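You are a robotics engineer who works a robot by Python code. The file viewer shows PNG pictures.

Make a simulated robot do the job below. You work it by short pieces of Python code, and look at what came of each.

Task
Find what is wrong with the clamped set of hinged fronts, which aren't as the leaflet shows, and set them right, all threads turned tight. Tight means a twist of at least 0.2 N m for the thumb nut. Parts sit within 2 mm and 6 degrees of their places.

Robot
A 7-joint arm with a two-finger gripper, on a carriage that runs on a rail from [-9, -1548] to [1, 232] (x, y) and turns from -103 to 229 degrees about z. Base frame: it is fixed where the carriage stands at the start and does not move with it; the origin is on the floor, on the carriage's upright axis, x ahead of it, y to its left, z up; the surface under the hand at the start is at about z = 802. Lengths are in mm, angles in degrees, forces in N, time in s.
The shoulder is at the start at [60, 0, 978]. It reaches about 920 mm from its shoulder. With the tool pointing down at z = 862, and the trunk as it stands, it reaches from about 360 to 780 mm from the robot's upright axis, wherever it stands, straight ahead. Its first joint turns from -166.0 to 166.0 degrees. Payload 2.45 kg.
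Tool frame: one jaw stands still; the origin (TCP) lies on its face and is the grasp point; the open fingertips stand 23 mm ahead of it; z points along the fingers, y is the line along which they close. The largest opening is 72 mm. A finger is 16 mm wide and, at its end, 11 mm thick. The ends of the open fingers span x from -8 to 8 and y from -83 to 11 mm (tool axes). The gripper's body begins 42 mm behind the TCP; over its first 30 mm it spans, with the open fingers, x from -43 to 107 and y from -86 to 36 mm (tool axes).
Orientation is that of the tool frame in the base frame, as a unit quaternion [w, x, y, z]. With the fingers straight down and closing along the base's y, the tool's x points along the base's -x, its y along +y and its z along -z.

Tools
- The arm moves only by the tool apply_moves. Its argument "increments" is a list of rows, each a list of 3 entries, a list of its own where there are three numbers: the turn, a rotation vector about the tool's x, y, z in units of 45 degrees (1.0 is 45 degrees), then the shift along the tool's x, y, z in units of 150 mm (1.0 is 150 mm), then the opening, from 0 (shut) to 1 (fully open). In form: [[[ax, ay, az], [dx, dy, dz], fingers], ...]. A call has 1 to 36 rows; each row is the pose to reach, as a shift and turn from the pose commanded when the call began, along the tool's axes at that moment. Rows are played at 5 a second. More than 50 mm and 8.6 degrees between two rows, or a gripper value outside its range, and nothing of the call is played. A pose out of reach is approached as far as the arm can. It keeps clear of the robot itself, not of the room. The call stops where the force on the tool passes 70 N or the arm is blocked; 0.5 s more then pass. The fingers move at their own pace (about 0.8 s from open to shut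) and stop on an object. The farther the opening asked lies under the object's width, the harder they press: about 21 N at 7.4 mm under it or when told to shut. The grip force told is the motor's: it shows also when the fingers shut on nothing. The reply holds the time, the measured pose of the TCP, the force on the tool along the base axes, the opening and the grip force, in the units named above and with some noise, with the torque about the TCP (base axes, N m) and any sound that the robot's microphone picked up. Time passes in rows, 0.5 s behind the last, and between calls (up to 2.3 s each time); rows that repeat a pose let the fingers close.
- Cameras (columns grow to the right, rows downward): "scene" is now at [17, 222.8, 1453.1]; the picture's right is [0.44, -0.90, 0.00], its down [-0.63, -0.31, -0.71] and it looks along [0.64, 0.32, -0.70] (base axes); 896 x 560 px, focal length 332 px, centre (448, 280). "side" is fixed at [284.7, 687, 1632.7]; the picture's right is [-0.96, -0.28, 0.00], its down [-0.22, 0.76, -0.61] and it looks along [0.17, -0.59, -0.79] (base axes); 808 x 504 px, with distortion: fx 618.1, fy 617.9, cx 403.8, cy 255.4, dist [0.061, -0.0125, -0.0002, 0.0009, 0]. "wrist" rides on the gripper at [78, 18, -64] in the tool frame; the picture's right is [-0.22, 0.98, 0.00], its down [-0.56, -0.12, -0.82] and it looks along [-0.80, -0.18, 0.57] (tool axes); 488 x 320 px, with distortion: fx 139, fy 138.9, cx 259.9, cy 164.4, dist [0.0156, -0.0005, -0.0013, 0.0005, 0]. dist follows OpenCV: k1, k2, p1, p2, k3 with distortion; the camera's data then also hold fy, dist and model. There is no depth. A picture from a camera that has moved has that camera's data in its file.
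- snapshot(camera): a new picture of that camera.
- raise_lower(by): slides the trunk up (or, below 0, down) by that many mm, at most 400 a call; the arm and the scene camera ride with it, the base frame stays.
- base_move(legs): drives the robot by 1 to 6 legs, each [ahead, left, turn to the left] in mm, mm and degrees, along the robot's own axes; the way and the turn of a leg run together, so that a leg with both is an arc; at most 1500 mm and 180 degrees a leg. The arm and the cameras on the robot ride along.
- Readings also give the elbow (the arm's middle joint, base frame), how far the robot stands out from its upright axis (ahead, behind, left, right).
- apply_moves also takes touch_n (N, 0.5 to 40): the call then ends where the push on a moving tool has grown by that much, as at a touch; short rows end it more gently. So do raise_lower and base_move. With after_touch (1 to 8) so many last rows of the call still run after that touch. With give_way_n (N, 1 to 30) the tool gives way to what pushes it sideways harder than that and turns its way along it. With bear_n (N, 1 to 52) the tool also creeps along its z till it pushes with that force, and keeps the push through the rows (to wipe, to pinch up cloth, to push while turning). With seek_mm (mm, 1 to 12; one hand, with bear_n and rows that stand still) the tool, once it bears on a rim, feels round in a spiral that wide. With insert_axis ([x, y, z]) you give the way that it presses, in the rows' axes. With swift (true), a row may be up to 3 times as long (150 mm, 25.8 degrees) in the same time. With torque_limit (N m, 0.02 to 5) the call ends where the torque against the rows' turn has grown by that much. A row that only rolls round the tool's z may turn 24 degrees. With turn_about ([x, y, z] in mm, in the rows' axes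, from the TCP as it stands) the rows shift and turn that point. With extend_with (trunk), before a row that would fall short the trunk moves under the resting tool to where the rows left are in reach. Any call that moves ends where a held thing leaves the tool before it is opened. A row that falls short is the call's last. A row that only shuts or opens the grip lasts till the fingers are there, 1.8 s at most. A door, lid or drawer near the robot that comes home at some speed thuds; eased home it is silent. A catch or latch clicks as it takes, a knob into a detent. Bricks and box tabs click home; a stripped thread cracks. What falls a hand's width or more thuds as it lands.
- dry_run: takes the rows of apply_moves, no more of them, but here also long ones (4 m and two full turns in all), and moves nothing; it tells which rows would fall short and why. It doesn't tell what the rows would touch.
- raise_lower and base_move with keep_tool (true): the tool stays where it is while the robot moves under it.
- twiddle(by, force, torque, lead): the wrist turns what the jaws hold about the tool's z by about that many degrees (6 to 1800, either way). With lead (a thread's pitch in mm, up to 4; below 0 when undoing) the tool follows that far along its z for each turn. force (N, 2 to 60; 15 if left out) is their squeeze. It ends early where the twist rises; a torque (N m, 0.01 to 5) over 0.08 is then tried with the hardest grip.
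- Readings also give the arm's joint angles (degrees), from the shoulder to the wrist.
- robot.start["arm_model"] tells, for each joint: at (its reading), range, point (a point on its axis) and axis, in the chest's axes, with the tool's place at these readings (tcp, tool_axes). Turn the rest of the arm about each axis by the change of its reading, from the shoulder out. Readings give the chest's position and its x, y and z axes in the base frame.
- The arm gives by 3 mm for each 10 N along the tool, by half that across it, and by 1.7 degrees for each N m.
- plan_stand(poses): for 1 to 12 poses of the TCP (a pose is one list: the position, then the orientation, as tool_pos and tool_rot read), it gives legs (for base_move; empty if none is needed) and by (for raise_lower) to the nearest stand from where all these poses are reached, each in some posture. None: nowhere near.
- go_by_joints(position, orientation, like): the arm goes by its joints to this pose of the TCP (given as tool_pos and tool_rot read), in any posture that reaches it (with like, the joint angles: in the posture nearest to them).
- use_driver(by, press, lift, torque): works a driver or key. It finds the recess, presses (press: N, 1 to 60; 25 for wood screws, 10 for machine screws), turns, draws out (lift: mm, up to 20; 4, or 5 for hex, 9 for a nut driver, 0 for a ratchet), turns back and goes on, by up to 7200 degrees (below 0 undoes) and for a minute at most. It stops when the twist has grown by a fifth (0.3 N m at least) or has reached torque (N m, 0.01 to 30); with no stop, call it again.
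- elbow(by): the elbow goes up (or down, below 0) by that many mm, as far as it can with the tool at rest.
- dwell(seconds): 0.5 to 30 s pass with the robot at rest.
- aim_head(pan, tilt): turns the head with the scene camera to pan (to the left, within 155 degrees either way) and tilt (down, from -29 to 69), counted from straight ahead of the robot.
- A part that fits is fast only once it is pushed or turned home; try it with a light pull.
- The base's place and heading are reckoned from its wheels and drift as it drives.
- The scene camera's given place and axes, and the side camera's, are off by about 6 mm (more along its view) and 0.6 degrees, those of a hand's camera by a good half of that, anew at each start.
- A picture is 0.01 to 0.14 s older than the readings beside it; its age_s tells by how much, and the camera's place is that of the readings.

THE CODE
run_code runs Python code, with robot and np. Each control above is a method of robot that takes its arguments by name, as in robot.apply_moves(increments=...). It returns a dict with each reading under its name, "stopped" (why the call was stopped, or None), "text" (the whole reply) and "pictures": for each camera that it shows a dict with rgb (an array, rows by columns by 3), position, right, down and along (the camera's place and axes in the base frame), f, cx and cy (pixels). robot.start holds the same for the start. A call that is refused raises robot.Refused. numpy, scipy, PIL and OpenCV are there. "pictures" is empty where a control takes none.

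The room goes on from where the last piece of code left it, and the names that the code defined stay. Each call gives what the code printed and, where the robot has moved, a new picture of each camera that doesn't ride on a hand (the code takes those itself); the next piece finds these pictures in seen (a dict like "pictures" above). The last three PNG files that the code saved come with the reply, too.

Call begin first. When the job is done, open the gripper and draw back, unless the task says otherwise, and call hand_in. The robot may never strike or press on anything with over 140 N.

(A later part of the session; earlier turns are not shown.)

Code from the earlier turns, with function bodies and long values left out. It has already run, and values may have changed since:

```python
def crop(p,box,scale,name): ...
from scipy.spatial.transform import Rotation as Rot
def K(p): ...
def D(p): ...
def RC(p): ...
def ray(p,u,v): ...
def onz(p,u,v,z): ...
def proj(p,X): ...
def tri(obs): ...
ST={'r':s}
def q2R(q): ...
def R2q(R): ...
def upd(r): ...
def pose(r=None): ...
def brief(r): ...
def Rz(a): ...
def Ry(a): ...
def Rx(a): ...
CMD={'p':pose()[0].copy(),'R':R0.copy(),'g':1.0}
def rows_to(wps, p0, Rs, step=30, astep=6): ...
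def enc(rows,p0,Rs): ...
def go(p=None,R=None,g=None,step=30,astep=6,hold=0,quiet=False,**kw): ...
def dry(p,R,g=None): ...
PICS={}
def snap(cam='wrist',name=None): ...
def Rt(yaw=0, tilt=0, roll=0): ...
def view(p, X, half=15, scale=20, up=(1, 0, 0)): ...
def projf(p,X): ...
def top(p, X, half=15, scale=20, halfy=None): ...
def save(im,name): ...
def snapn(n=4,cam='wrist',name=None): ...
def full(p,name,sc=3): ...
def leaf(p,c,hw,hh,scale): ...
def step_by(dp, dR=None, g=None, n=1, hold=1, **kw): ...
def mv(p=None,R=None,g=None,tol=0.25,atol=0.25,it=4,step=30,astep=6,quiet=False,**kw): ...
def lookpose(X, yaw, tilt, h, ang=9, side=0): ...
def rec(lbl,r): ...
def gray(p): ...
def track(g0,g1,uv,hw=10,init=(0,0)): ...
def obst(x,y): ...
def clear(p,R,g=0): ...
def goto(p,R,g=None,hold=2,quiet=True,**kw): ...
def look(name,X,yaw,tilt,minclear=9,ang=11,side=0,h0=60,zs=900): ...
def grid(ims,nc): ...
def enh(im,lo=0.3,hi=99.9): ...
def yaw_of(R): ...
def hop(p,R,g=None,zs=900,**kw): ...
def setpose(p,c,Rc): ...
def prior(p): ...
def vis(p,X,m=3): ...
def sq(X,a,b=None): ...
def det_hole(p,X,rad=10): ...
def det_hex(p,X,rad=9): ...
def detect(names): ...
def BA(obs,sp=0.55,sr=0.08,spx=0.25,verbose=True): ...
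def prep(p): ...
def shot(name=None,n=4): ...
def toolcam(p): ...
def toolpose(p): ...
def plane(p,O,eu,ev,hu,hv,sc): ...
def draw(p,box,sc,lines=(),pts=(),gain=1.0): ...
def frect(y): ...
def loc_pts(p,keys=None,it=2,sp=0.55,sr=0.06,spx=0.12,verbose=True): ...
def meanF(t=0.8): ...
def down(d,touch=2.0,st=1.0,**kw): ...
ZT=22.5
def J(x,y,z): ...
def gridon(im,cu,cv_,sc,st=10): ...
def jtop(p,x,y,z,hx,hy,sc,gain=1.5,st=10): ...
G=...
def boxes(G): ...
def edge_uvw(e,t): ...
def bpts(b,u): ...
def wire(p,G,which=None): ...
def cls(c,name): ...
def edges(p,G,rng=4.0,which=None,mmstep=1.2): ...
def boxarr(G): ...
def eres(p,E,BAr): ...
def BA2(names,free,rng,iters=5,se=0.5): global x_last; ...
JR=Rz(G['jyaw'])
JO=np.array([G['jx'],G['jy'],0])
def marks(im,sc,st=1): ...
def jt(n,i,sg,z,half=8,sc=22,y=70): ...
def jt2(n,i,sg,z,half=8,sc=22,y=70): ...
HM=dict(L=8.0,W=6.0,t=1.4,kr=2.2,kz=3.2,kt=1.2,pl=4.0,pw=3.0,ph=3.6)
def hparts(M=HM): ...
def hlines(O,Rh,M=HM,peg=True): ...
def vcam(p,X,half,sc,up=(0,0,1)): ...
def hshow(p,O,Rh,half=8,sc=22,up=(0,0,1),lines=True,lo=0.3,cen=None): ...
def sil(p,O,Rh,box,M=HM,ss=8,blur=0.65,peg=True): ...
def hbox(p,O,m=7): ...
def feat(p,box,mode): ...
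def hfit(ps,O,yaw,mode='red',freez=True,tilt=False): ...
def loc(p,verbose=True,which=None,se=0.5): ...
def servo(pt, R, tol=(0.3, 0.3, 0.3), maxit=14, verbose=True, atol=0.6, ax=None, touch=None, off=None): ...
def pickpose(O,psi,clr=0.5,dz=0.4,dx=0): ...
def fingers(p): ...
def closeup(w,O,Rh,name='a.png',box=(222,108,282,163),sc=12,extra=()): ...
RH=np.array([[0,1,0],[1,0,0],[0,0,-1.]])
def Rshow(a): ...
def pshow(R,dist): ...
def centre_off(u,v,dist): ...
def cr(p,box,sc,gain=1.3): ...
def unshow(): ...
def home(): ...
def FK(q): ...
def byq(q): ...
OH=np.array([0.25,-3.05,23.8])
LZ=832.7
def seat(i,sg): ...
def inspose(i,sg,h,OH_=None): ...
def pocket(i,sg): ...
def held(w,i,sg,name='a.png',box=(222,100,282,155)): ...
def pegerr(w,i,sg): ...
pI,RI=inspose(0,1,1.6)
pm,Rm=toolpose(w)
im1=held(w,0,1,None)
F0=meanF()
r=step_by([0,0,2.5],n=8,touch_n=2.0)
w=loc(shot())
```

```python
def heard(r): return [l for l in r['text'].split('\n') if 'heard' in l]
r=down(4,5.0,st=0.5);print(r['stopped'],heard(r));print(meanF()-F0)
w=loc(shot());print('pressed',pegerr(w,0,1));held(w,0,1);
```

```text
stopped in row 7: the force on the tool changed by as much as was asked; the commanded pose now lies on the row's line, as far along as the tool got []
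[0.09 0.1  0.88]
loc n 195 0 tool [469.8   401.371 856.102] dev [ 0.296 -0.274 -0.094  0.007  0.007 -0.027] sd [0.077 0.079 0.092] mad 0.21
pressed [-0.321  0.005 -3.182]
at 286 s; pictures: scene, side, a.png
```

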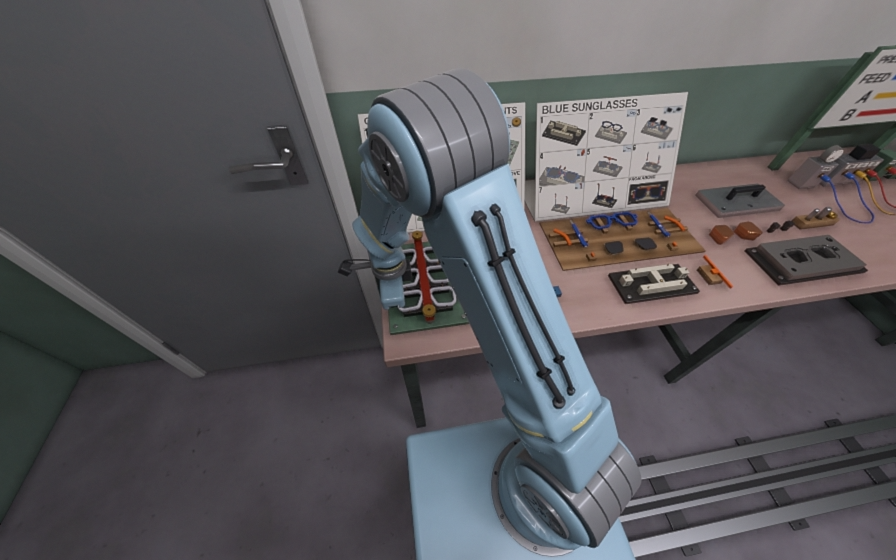

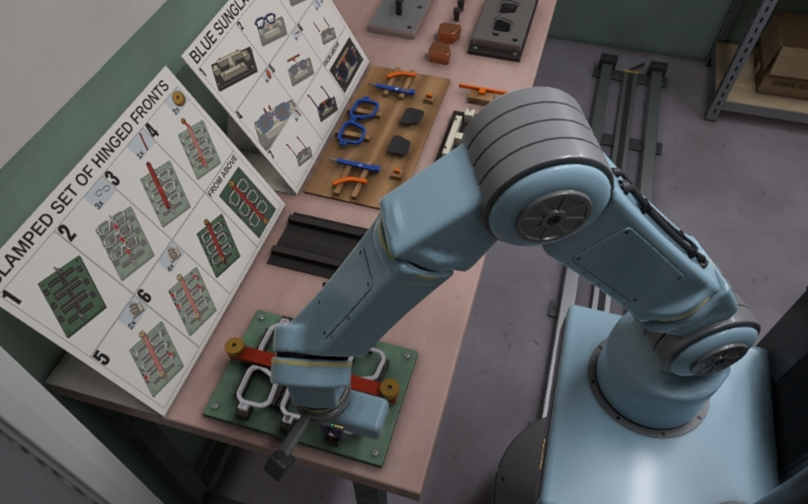

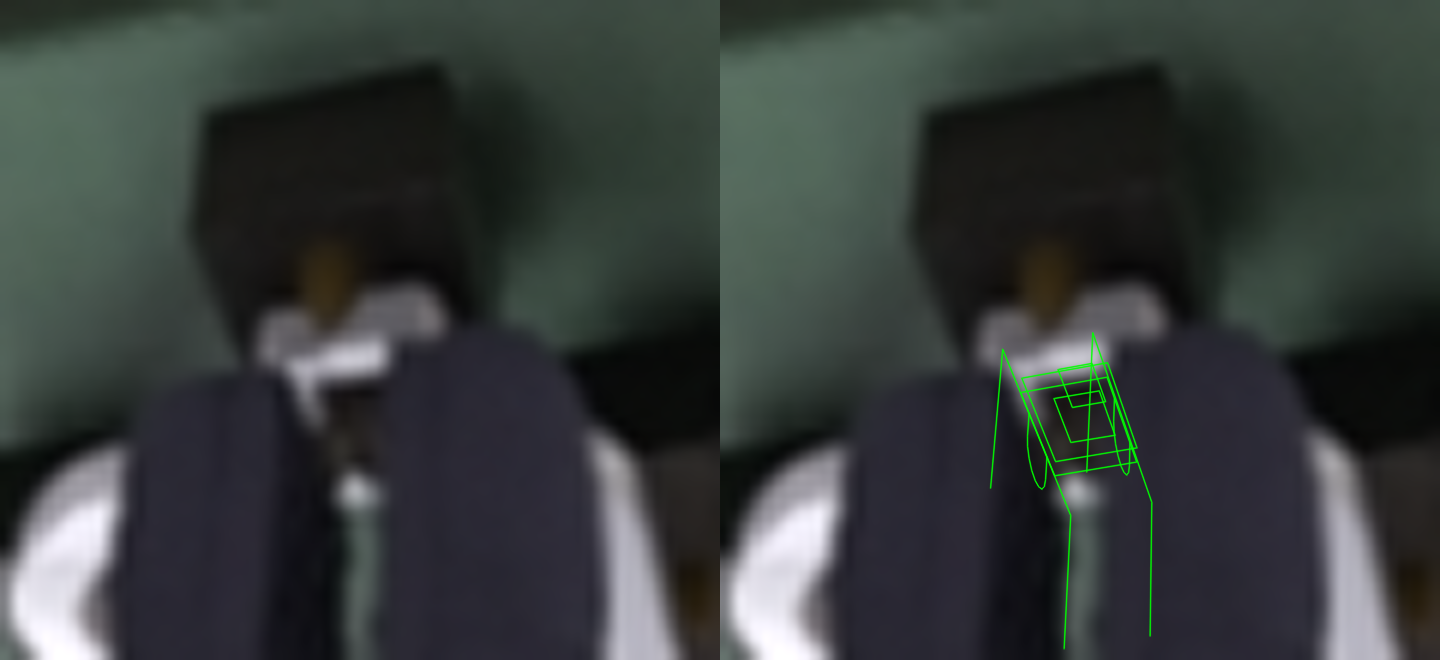

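```python
r=step_by([0,0,4.8],n=10,touch_n=6.0);print(r['stopped'],heard(r),r['finger_gap'])
w=loc(shot());print('lifted',pegerr(w,0,1));im1=held(w,0,1,None)
save(im1,'a.png')
```

```text
None [] 6.1
loc n 200 0 tool [469.795 400.252 859.431] dev [-0.385 -0.07   0.376  0.005 -0.009 -0.047] sd [0.075 0.078 0.09 ] mad 0.18
lifted [-0.313 -1.088  0.146]
at 289 s; pictures: scene, side, a.png
```

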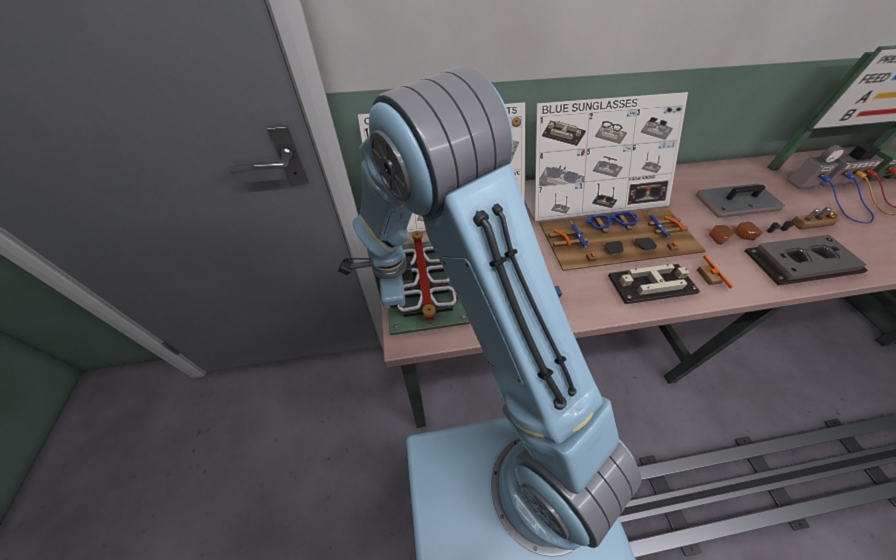

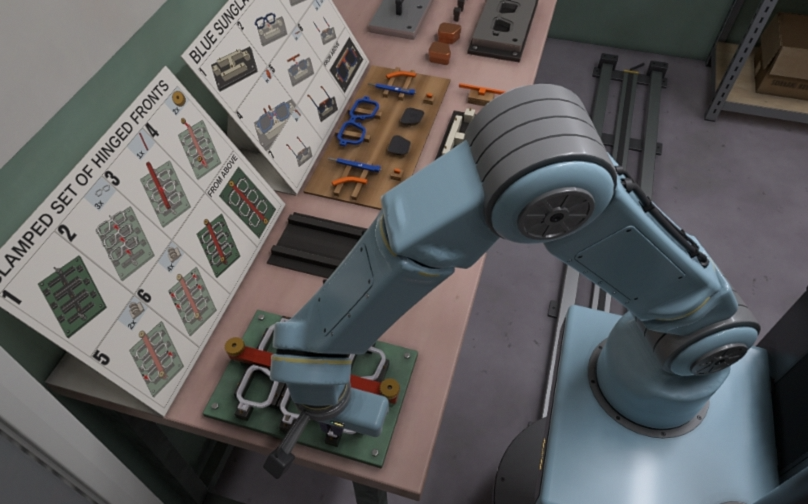

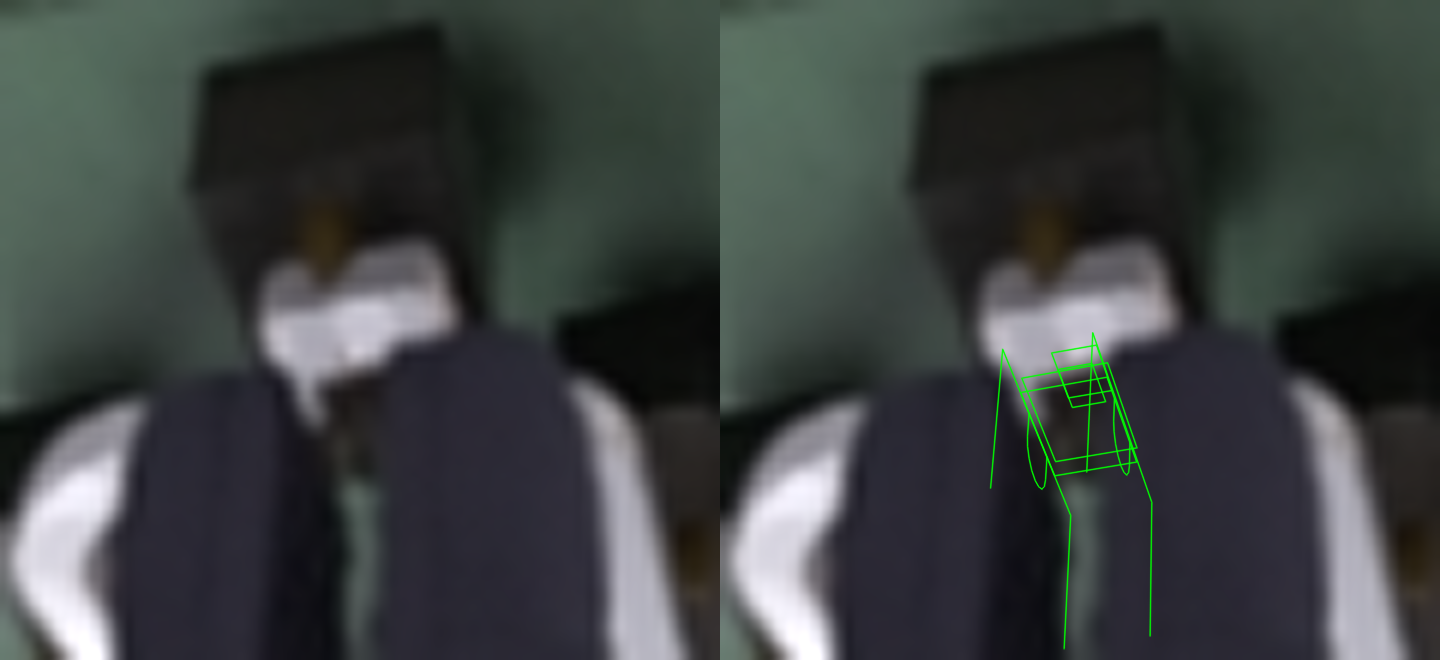

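```python
def servo2(pt,R,tol=(0.5,0.5,0.7),maxit=14,atol=0.7,verbose=True):
    for i in range(maxit):
        w=loc(shot(n=3),False);pm,Rm=toolpose(w);e=np.array(pt)-pm;et=R.T@e;dR=R@Rm.T;a=np.degrees(Rot.from_matrix(dR).magnitude())
        if verbose: print(et.round(2),end=' ')
        if (np.abs(et)<np.array(tol)).all() and a<atol: print('ok',round(a,2),w['sd']);return w
        if i==maxit-1 or np.linalg.norm(e)>8: break
        gain=np.where(np.abs(e)>0.9,0.9,0.5)
        r=step_by(e*gain,dR if a>atol*0.8 else None,hold=2)
        if heard(r): print(heard(r))
        if r['stopped']: brief(r);break
    print('servo not within tolerance');return loc(shot(n=3),False)
r=step_by([0,0.7,4],n=4,hold=2);print(heard(r))
pI,RI=inspose(0,1,1.8)
w=servo2(pI,RI);print(pegerr(w,0,1))
r=down(7,3.0,st=0.5);print(r['stopped'],heard(r));print(meanF()-F0)
w=loc(shot());print('peg tip from pocket mouth',pegerr(w,0,1));held(w,0,1);
```

```text
[]
[-0.02  0.76  3.6 ] [-0.03  0.7   0.58] [ 0.24 -0.18  0.63] ok 0.34 [0.075 0.077 0.092]
[ 0.053 -0.292  2.445]
stopped in row 14: the force on the tool changed by as much as was asked; the commanded pose now lies on the row's line, as far along as the tool got ['heard: snap']
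[-0.26 -0.03  0.42]
loc n 194 0 tool [470.642 401.861 856.253] dev [-0.231  0.633 -0.061  0.009  0.012 -0.008] sd [0.076 0.078 0.091] mad 0.2
peg tip from pocket mouth [ 0.512  0.526 -3.031]
at 296 s; pictures: scene, side, a.png
```

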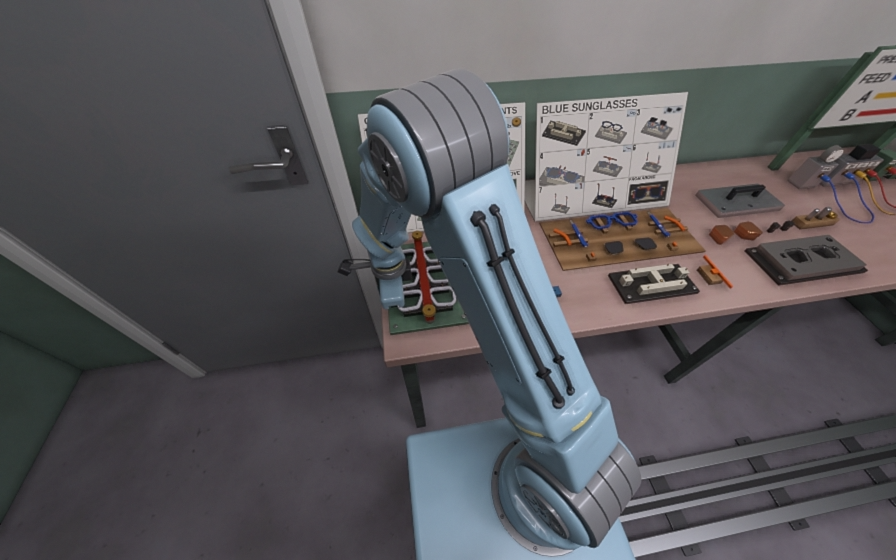

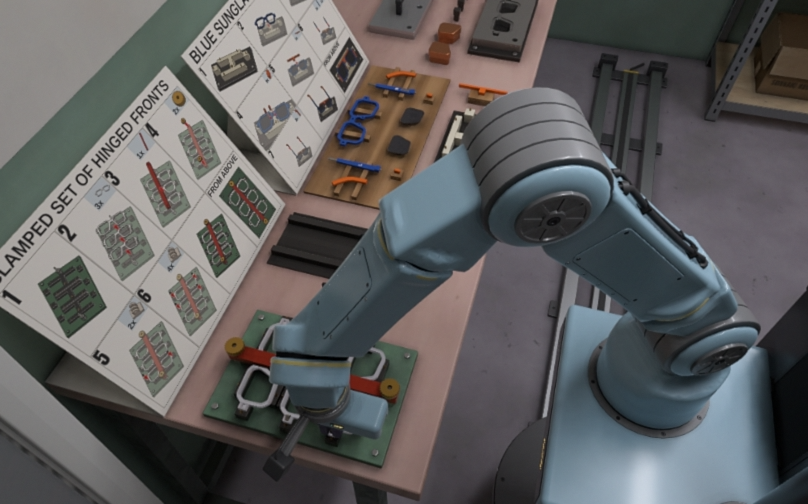

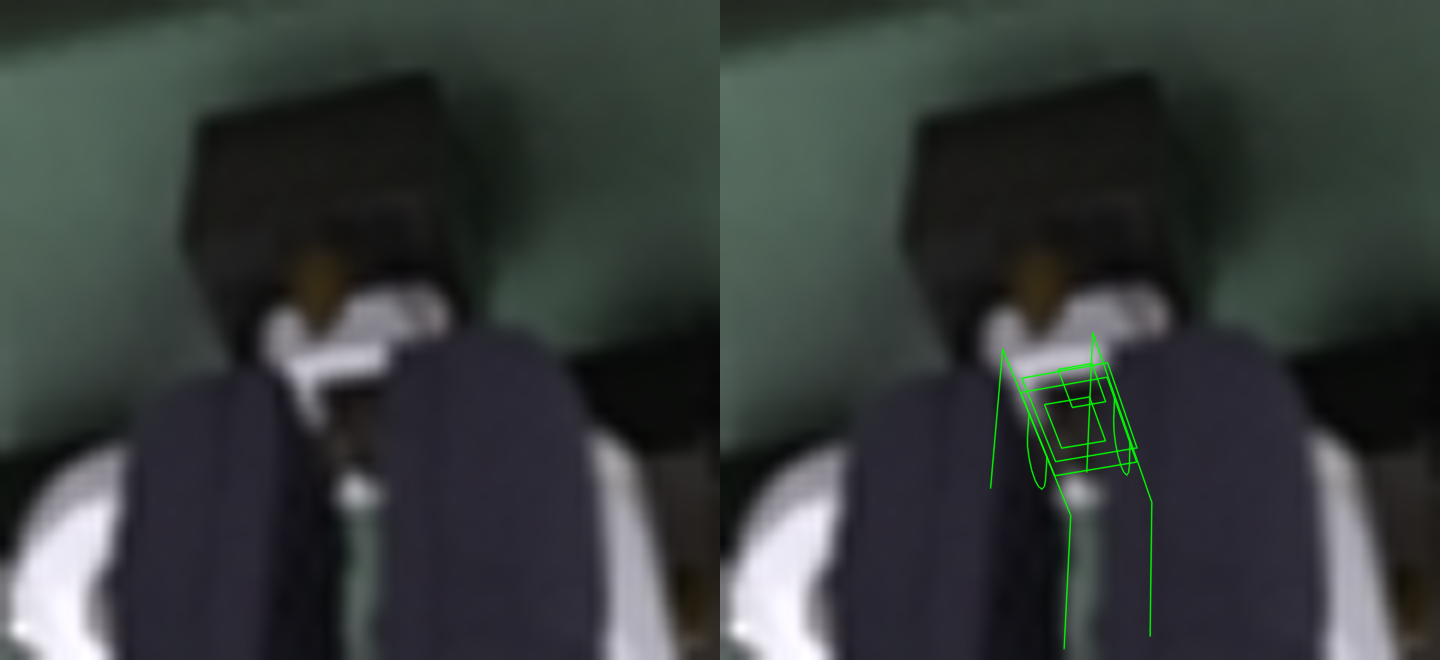

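```python
def release():
    r=step_by([0,0,0],g=13/72,hold=3);print('open',r['finger_gap'],heard(r))
    R_=pose()[1];r=step_by(R_@[0,2.5,0]+[0,0,0.5],n=3,hold=1);print(heard(r),r['contact_force'])
    r=step_by([0,0,25],n=5,hold=1);print(heard(r),r['contact_force'])
release()
def inspect(i,sg,tag):
    X=seat(i,sg);ims=[]
    step_by([0,0,0],g=0.0,hold=2)
    for k,(yaw,tilt,ang,side) in enumerate([(-90*sg,10,12,0),(-90*sg,10,25,45),(-90*sg,10,25,-45)]):
        for h in np.arange(60,160,2.):
            p_,R_,t=lookpose(X,yaw,tilt,h,ang,side)
            if clear(p_,R_,0)>=9: break
        hop(p_,R_,zs=895);w=loc(shot('%s%d'%(tag,k)));ims.append(w)
    return ims
ws=inspect(0,1,'iNL')
save(grid([hshow(w_,seat(0,1),JR,lines=l,half=9,sc=24) for l in(False,True) for w_ in ws],3),'a.png')
```

```text
open 12.9 []
[] [-0.5, 0.5, -0.3]
[] [-0.3, -0.2, -0.8]
loc n 125 0 tool [442.977 360.178 896.564] dev [-0.191  0.21  -0.225 -0.002  0.011 -0.011] sd [0.131 0.126 0.142] mad 0.19
loc n 110 0 tool [366.378 362.129 853.126] dev [ 0.783  0.102 -0.483 -0.015 -0.022  0.018] sd [0.085 0.104 0.132] mad 0.27
loc n 248 0 tool [545.2   376.487 872.61 ] dev [ 0.028 -0.2    0.069 -0.017  0.034  0.025] sd [0.061 0.06  0.069] mad 0.2
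at 305 s; pictures: scene, side, a.png
```

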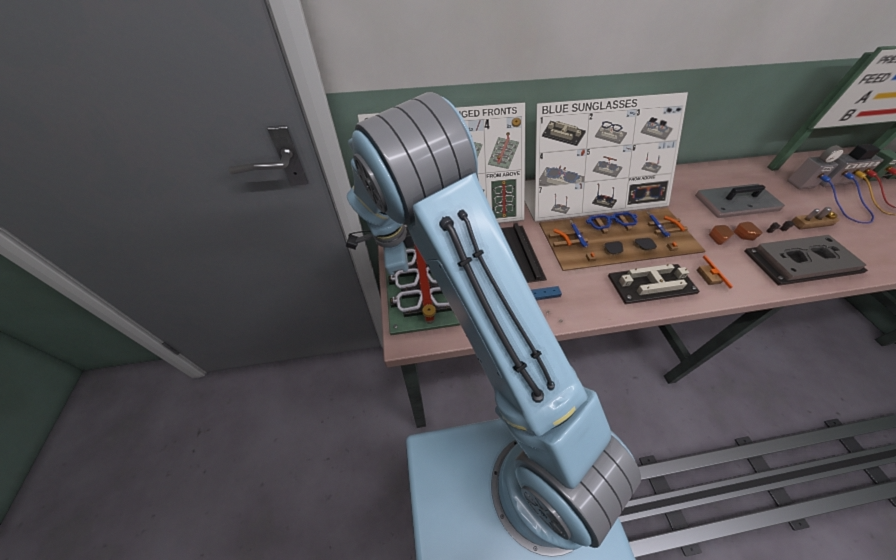

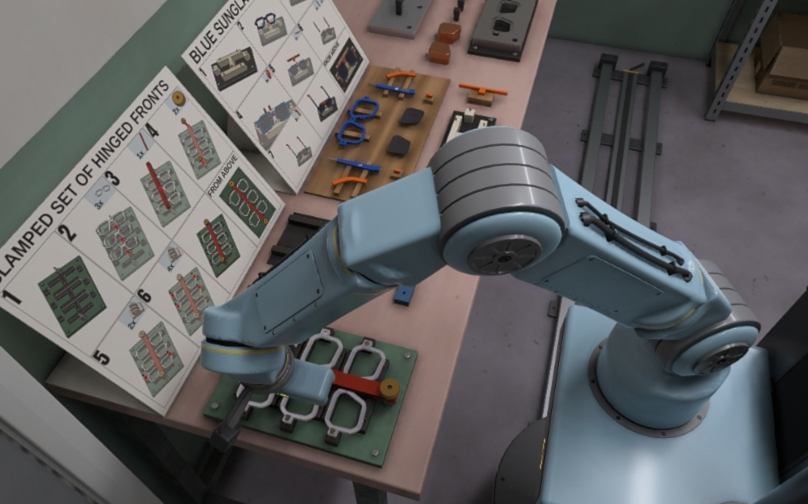

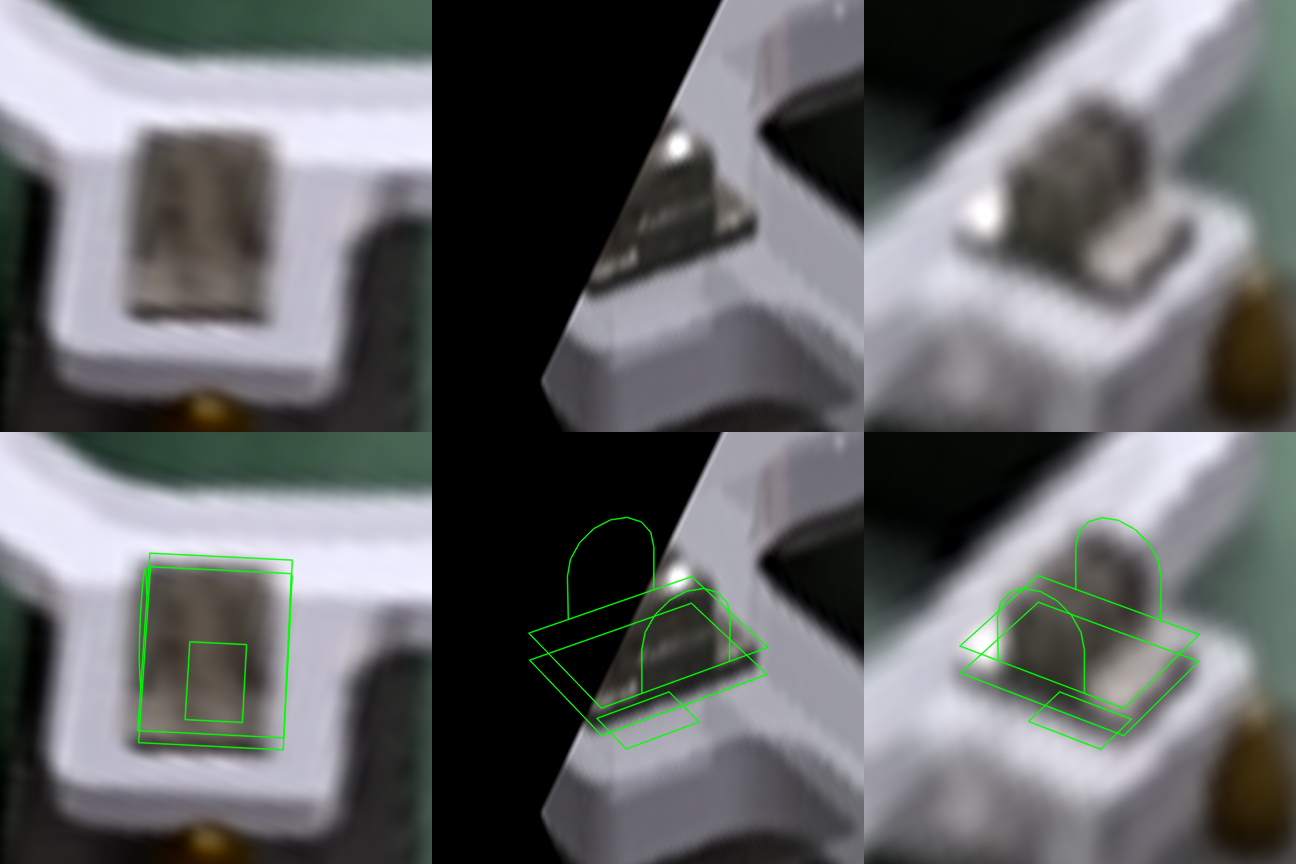

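```python
NUT={'N':J(-118,0,855),'F':J(118,0,855)}
ws=[]
for k in 'NF':
    for j,(yaw,tilt,ang,side) in enumerate([(-90,10,20,0),(-90,25,25,0)] ):
        for h in np.arange(60,160,2.):
            p_,R_,t=lookpose(NUT[k],yaw,tilt,h,ang,side)
            if clear(p_,R_,0)>=9: break
        print(p_,h)
        hop(p_,R_,zs=910);ws.append(loc(shot('nut%s%d'%(k,j))))
save(grid([view(PICS['nut%s%d'%(k,j)],NUT[k],28,8,up=(0,0,1))*1.5 for k in 'NF' for j in(0,1)]+[view(PICS[n],NUT[k],28,8,up=(0,0,1))*1.5 for n,k in(('iNL1','N'),('LFRb','F'),('B6','F'),('R2','N'),('tr1','F'))],3),'a.png')
```

```text
[384.141 281.768 871.048] 64.0
loc n 159 0 tool [384.719 281.279 866.73 ] dev [ 0.065 -0.111 -0.25  -0.019  0.015 -0.005] sd [0.102 0.137 0.167] mad 0.15
[384.141 306.887 891.278] 60.0
loc n 152 0 tool [385.378 306.112 895.018] dev [-0.057 -0.377  0.298 -0.019  0.006  0.014] sd [0.106 0.156 0.16 ] mad 0.19
[620.136 280.163 871.048] 64.0
loc n 95 0 tool [619.036 279.288 871.412] dev [-0.117  0.48   0.011 -0.024  0.001 -0.003] sd [0.188 0.178 0.269] mad 0.23
[620.136 305.282 891.278] 60.0
loc n 98 0 tool [619.144 307.481 889.92 ] dev [-0.435 -0.815  0.015 -0.013 -0.017  0.01 ] sd [0.121 0.203 0.205] mad 0.23
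at 315 s; pictures: scene, side, a.png
```

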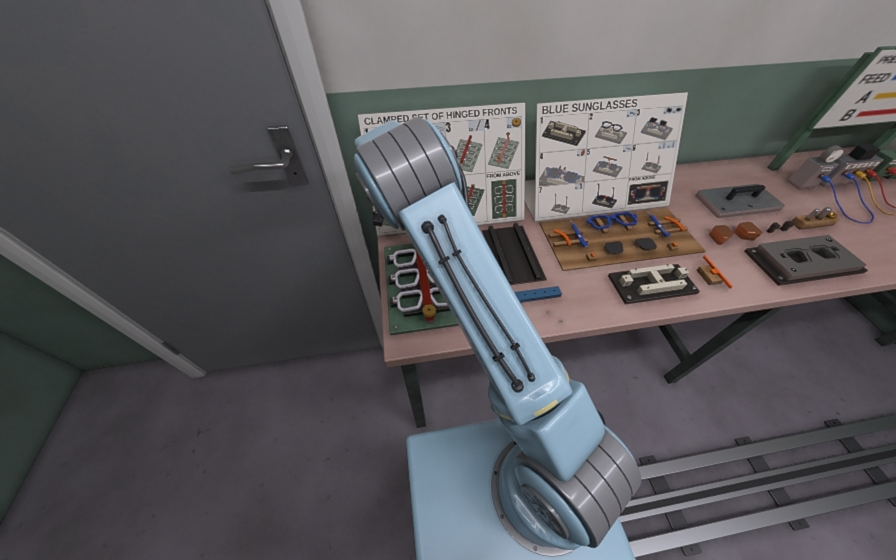

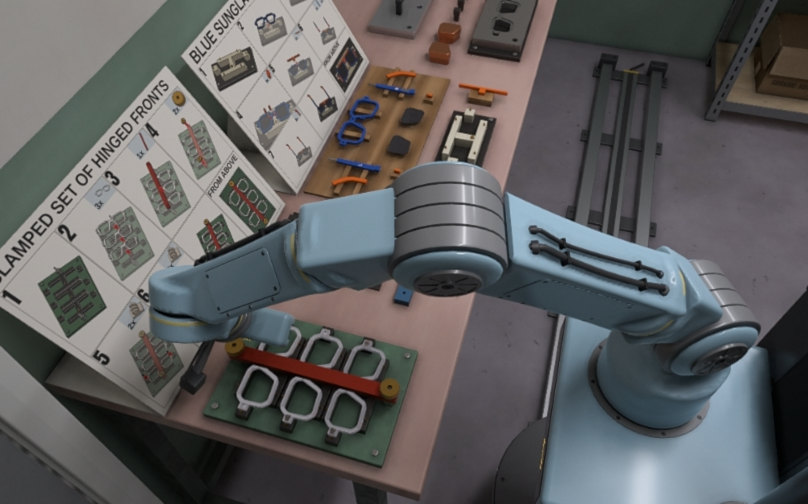

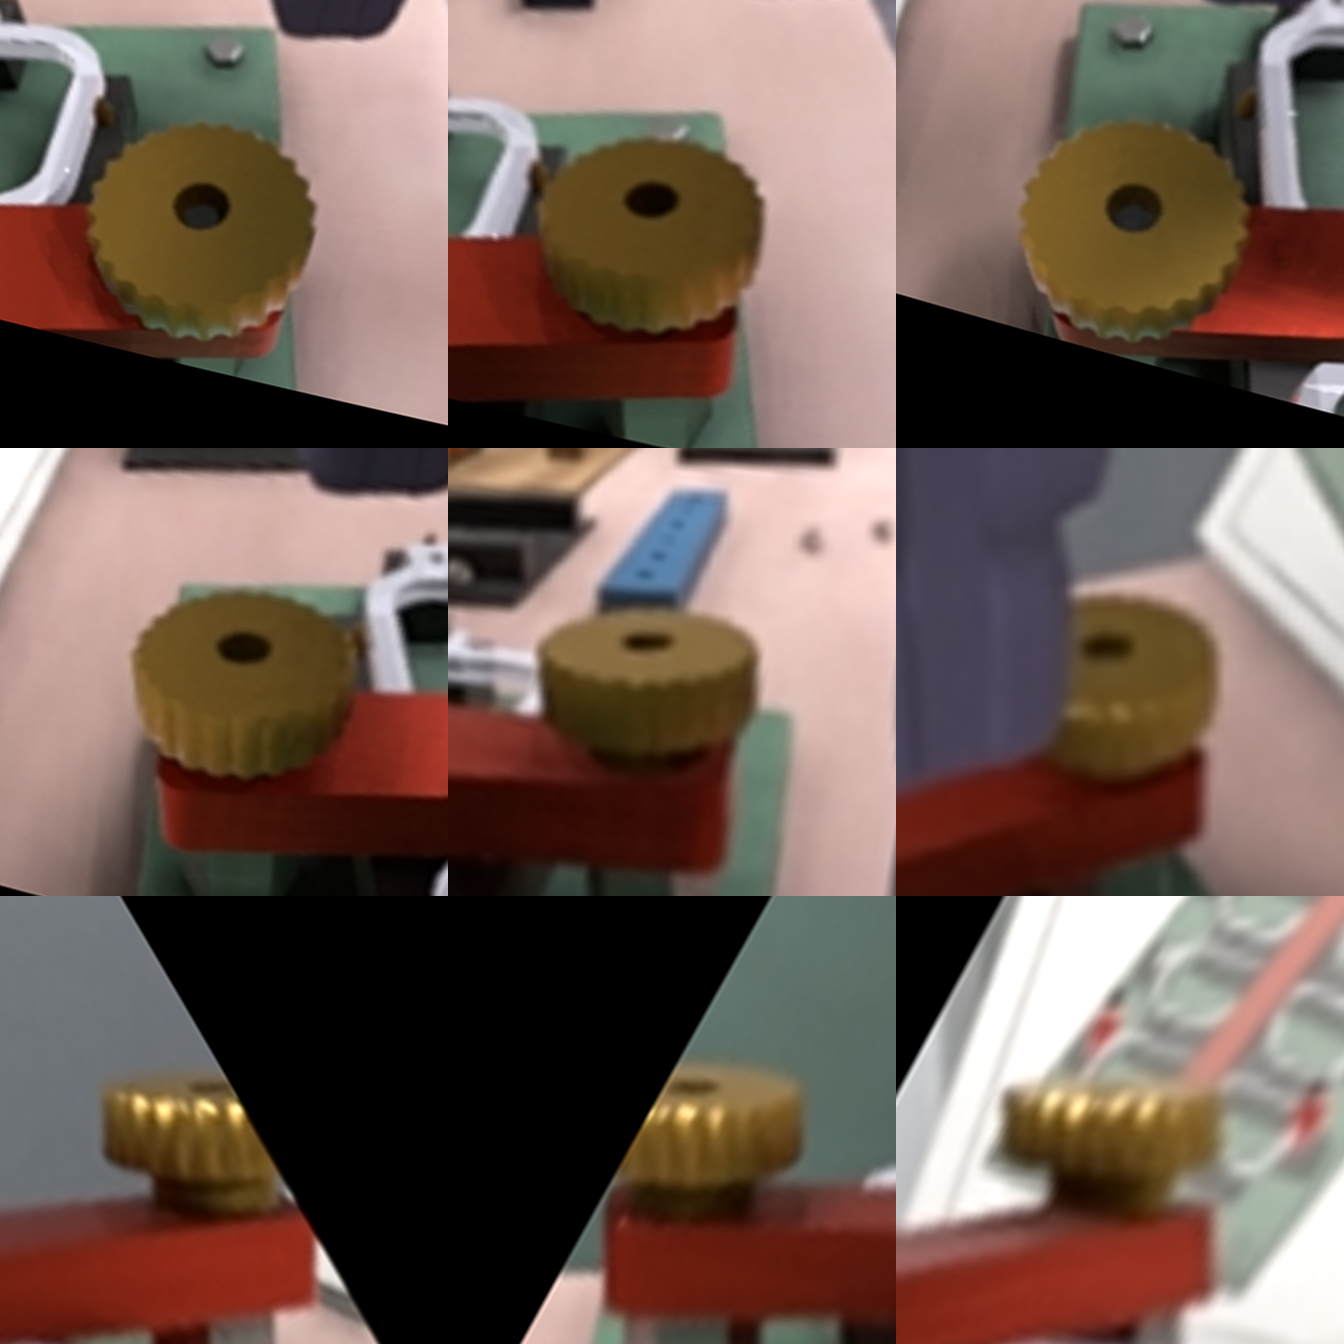

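```python
def vpx(n,X,u,v,half=28,sc=8):
    q=vcam(PICS[n],X,half,sc);return (q,u,v)
cN=tri([vpx('nutN0',NUT['N'],202,206),vpx('nutN1',NUT['N'],651-448,200),vpx('iNL1',NUT['N'],648-448,641-448)]);print(cN,JR.T@(cN[0]-JO))
cF=tri([vpx('nutF0',NUT['F'],1134-896,208),vpx('nutF1',NUT['F'],244,648-448),vpx('LFRb',NUT['F'],1105-896,647-448)]);print(cF,JR.T@(cF[0]-JO))
NC={'N':cN[0],'F':cF[0]}
def circ(c,r): return np.array([c+[r*np.cos(a),r*np.sin(a),0] for a in np.linspace(0,2*np.pi,40)])
ims=[]
for k in 'NF':
    q=vcam(PICS['nut%s0'%k],NC[k],22,12);ims.append(draw(q,(0,0,528,528),1,[circ(NC[k],13.5),circ(NC[k]-[0,0,9],13.5)],gain=1.5))
save(np.hstack(ims),'b.png')
def nutpose(k,yaw,clr):
    R=Rt(yaw,0);c=NC[k].copy();c[2]=849.5;return c-R@[0,-13.5-clr,ZT],R
pN,RN=nutpose('N',0,2.5)
hop(pN+[0,0,20],RN,g=38/72,zs=915);w=servo2(pN+[0,0,20],RN,tol=(.7,.7,1))
r=step_by([0,0,-20],n=10,touch_n=4);brief(r)
w=loc(shot());print(RN.T@(pN-toolpose(w)[0]));save(draw(w,(160,70,320,190),7,[circ(NC['N'],13.5)]+fingers(w),gain=1.5),'a.png')
```

```text
(array([408.66, 332.2 , 858.96]), [0.12, 0.17, 0.27]) [-115.344    0.094  858.96 ]
(array([639.965, 330.695, 859.023]), [0.32, 0.49, 0.18]) [115.967   0.162 859.023]
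[ 0.27 -0.04  0.5 ] ok 0.26 [0.112 0.129 0.178]
t 320.7 stop None pos [409.2, 345.1, 874.6] rot [-0.001, 0.001, 1.0, 0.002] F [-0.3, -0.7, 0.0] T [0.02, 0.0, -0.01] gap 37.9 gf 0.0
loc n 221 0 tool [409.334 345.988 874.129] dev [-0.268  0.5    0.164 -0.013  0.011  0.031] sd [0.1   0.111 0.147] mad 0.1
[0.674 2.212 2.129]
at 321 s; pictures: scene, side, b.png, a.png
```

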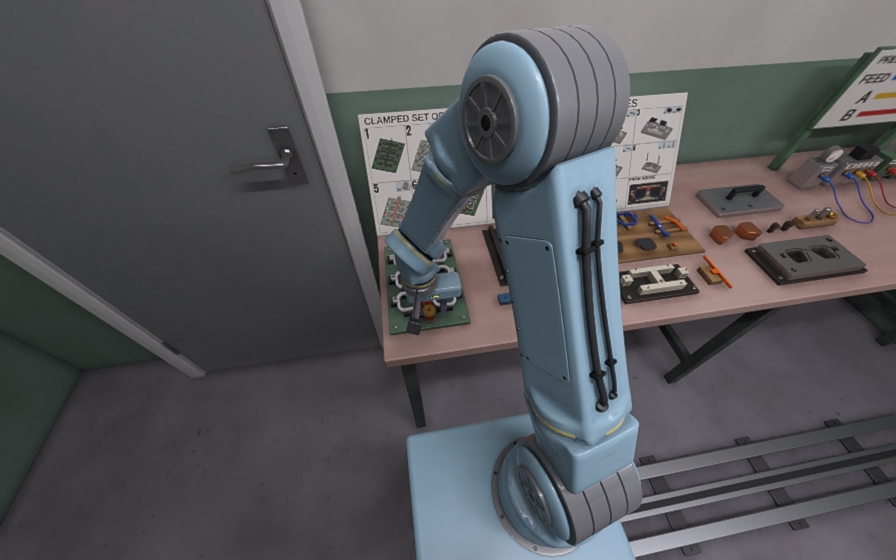

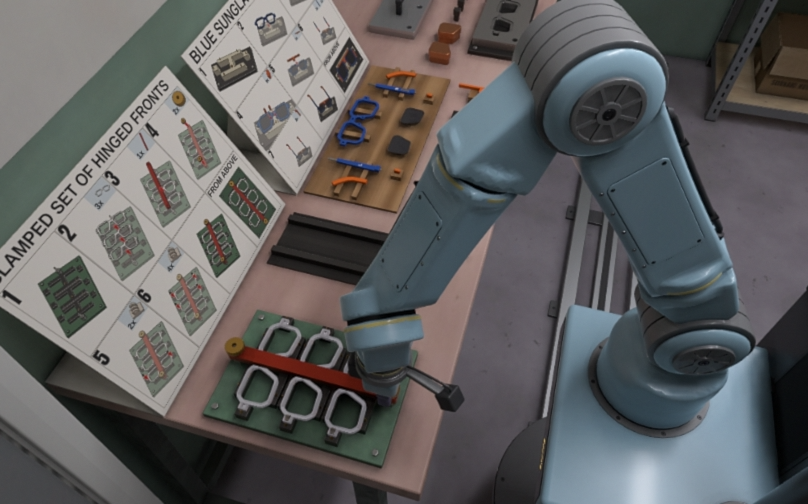

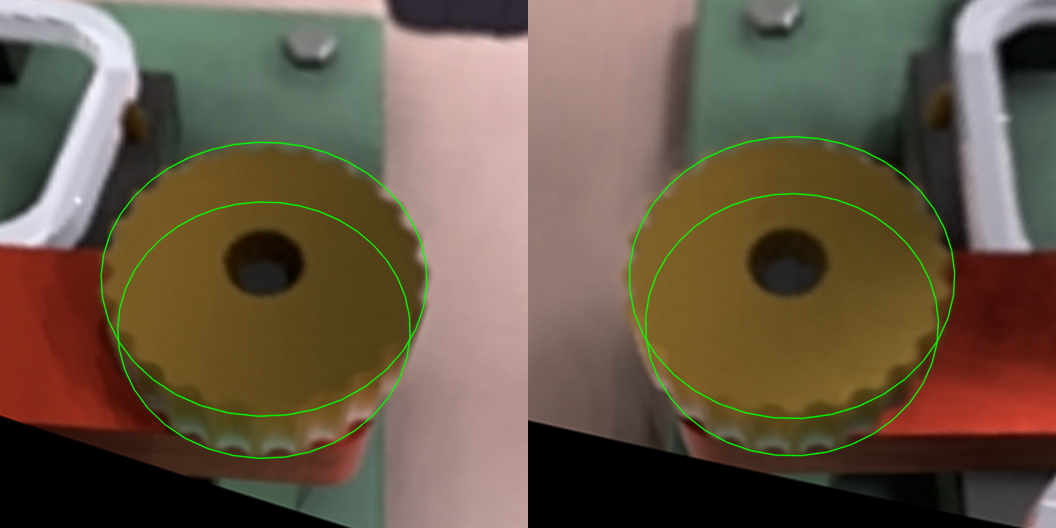

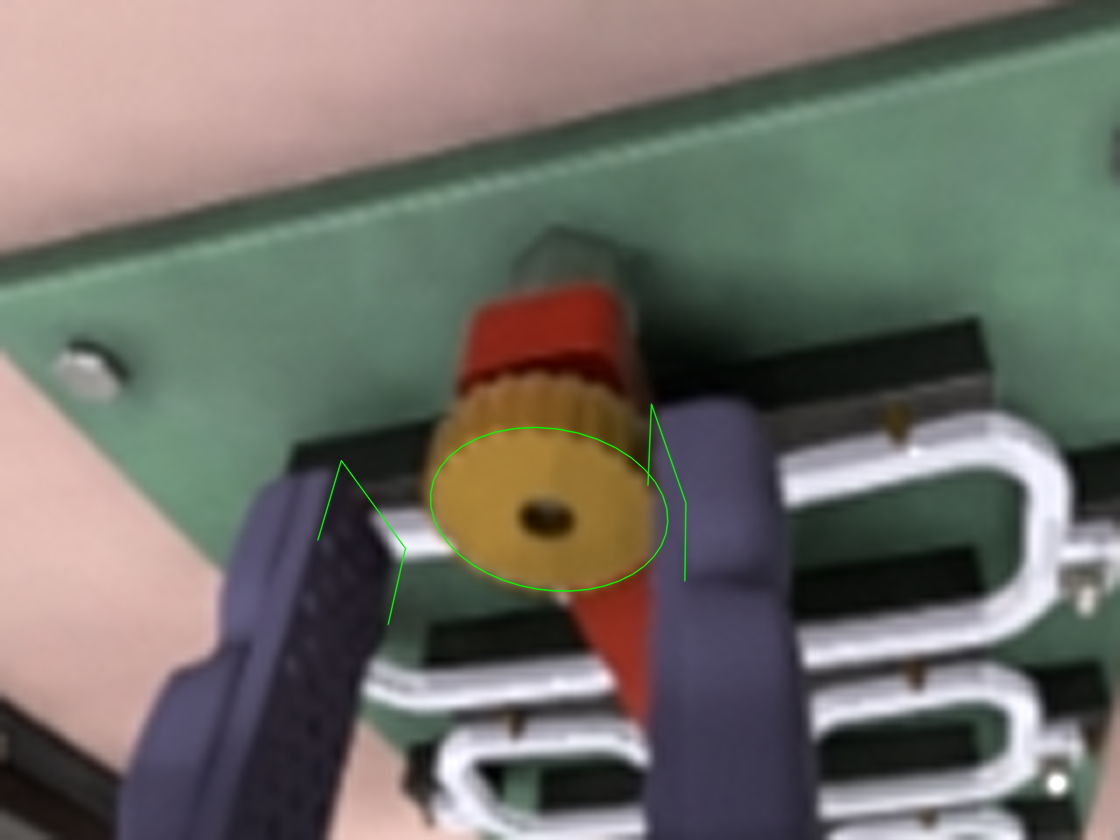

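```python
pN,RN=nutpose('N',0,0.5)
w=servo2(pN,RN,tol=(.7,.5,1));before=w
r=step_by([0,0,0],g=31/72,hold=2);r=step_by([0,0,0],g=22/72,hold=3);brief(r);print(meanF()-F0)
r=upd(robot.twiddle(by=90,force=15,torque=0.3,lead=1.0));print(r['text'])
CMD['g']=r['finger_gap']/72;CMD['p'],CMD['R']=pose()
w=loc(shot());save(draw(w,(160,70,320,190),7,[circ(NC['N'],13.5)]+fingers(w),gain=1.5),'a.png');print(yaw_of(pose()[1]))
```

```text
[0.68 0.2  2.13] [0.5  0.08 0.12] ok 0.2 [0.1   0.112 0.146]
t 323.6 stop None pos [408.2, 345.7, 871.3] rot [-0.001, 0.001, 1.0, 0.001] F [-0.3, -4.6, 0.4] T [0.01, 0.0, 0.02] gap 26.4 gf 12.3
[-0.34 -3.44  0.48]
time_s: 332.2
tool_pos: [419.8, 340.0, 871.9]
tool_rot: [0.001, 0.71, 0.704, -0.001]
contact_force: [5.3, 1.2, -1.0]
mean force: [5.21, -0.21, 0.09]
wrist_torque: [0.04, -0.06, 0.04]
finger_gap: 40.5
gripper_force: 0.1
joint angles: [-37.7, 26.9, -19.4, 128.2, 10.7, 31.8, 85.7]
elbow: [237.0, 316.3, 1324.3]
trunk travel left (down, up): [-462.0, 128.0]
robot x, y, heading: [0.2, 193.9, -0.1]
stands out: [473.0, 228.0, 252.0, 1954.0]
chest position: [2.2, 194.3, 978.7]
chest axes: [[1.0, 0.0, -0.0003], [0.0, 1.0, -0.0001], [0.0003, 0.0001, 1.0]]
head pan, tilt: [-9.9, 51.9]
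fingers rolled: 90.0
strokes: 2
loc n 107 0 tool [420.873 339.453 871.857] dev [-0.048 -0.606 -0.157 -0.022 -0.007 -0.042] sd [0.108 0.187 0.16 ] mad 0.19
-90.4862403480887
at 332 s; pictures: scene, side, a.png
```

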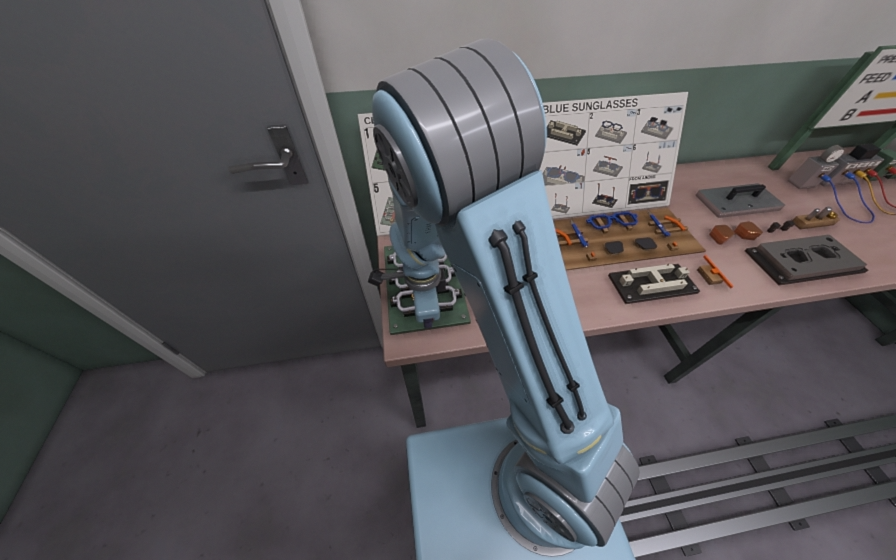

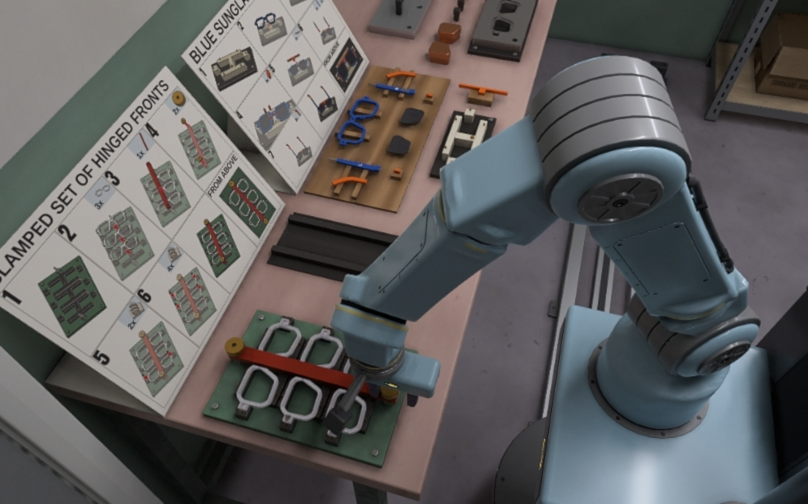

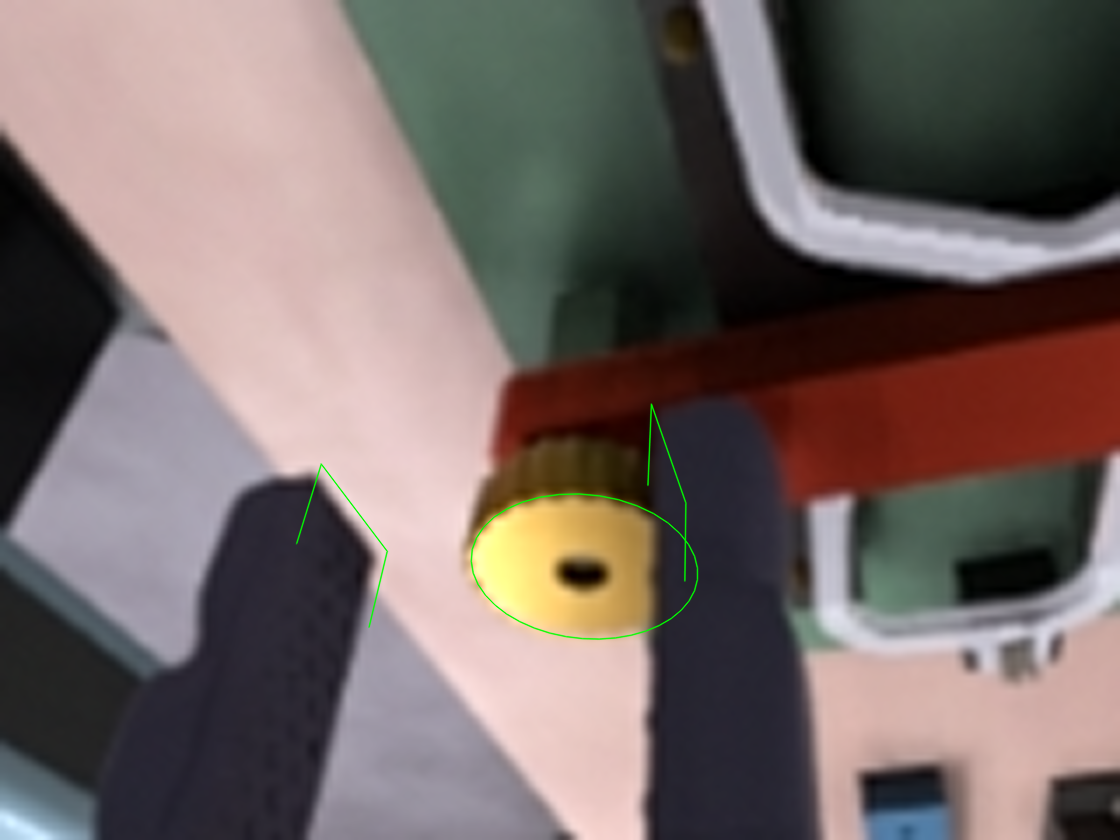

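```python
r=step_by([3.5,0,0],n=2,hold=2);brief(r)
r=step_by([0,0,22],n=4,hold=1);brief(r)
pN,RN=nutpose('N',0,3.0)
goto(pN+[0,0,22],RN,g=38/72);w=servo2(pN+[0,0,22],RN,tol=(.7,.7,1))
r=step_by([0,0,-22],n=6,hold=2);brief(r)
w=servo2(pN,RN,tol=(.7,.7,1))
def wrench(n=8):
    L=[]
    for i in range(n):
        r=upd(robot.dwell(seconds=0.5));L.append(r['mean force']+r['wrist_torque'])
    return np.mean(L,0)
W0=wrench(10);print('free',W0)
pN,RN=nutpose('N',0,0.0)
w=servo2(pN,RN,tol=(.6,.5,1))
r=step_by([0,0,0],g=31/72,hold=2);r=step_by([0,0,0],g=0,hold=4);brief(r)
def twist(n=8):
    W=wrench(n)-W0;R_=pose()[1];rv=R_@[0,-ST['r']['finger_gap']/2,0]
    tz=W[5]-np.cross(rv/1000,W[:3])[2];return tz,W
print(twist())
w=loc(shot());save(draw(w,(160,70,320,190),7,[circ(NC['N'],13.5)]+fingers(w),gain=1.5),'a.png')
```

```text
t 333.1 stop None pos [421.0, 337.9, 872.1] rot [-0.001, 0.71, 0.705, -0.002] F [0.3, -0.6, -0.5] T [0.01, 0.02, -0.03] gap 40.5 gf 0.1
t 334.4 stop None pos [420.1, 339.1, 895.3] rot [-0.001, 0.71, 0.705, -0.002] F [0.3, 0.3, -0.3] T [0.0, 0.02, 0.04] gap 40.5 gf 0.0
[ 2.23  0.18 -1.87] [ 0.57  0.02 -0.24] ok 0.26 [0.112 0.129 0.177]
t 340.7 stop None pos [408.3, 349.1, 872.1] rot [0.001, -0.001, 1.0, -0.001] F [-0.2, 0.2, 0.2] T [-0.02, -0.02, 0.04] gap 37.3 gf 0.1
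[ 0.1  -0.34  0.24] ok 0.25 [0.102 0.109 0.148]
free [-0.006 -0.018  0.006 -0.002  0.005  0.004]
[-0.07 -3.28  0.32] [-0.57 -0.18  0.56] ok 0.27 [0.103 0.116 0.155]
t 349.1 stop None pos [408.5, 345.4, 871.0] rot [0.002, -0.001, 1.0, -0.001] F [-0.4, -3.5, 0.0] T [0.03, 0.01, 0.04] gap 24.9 gf 20.4
(np.float64(0.055198659808916146), array([-0.13 , -3.101, -0.086, -0.014, -0.018,  0.053]))
loc n 218 1 tool [408.281 344.724 872.321] dev [-0.294 -0.17   0.682 -0.021  0.006  0.042] sd [0.101 0.12  0.153] mad 0.11
at 353 s; pictures: scene, side, a.png
```

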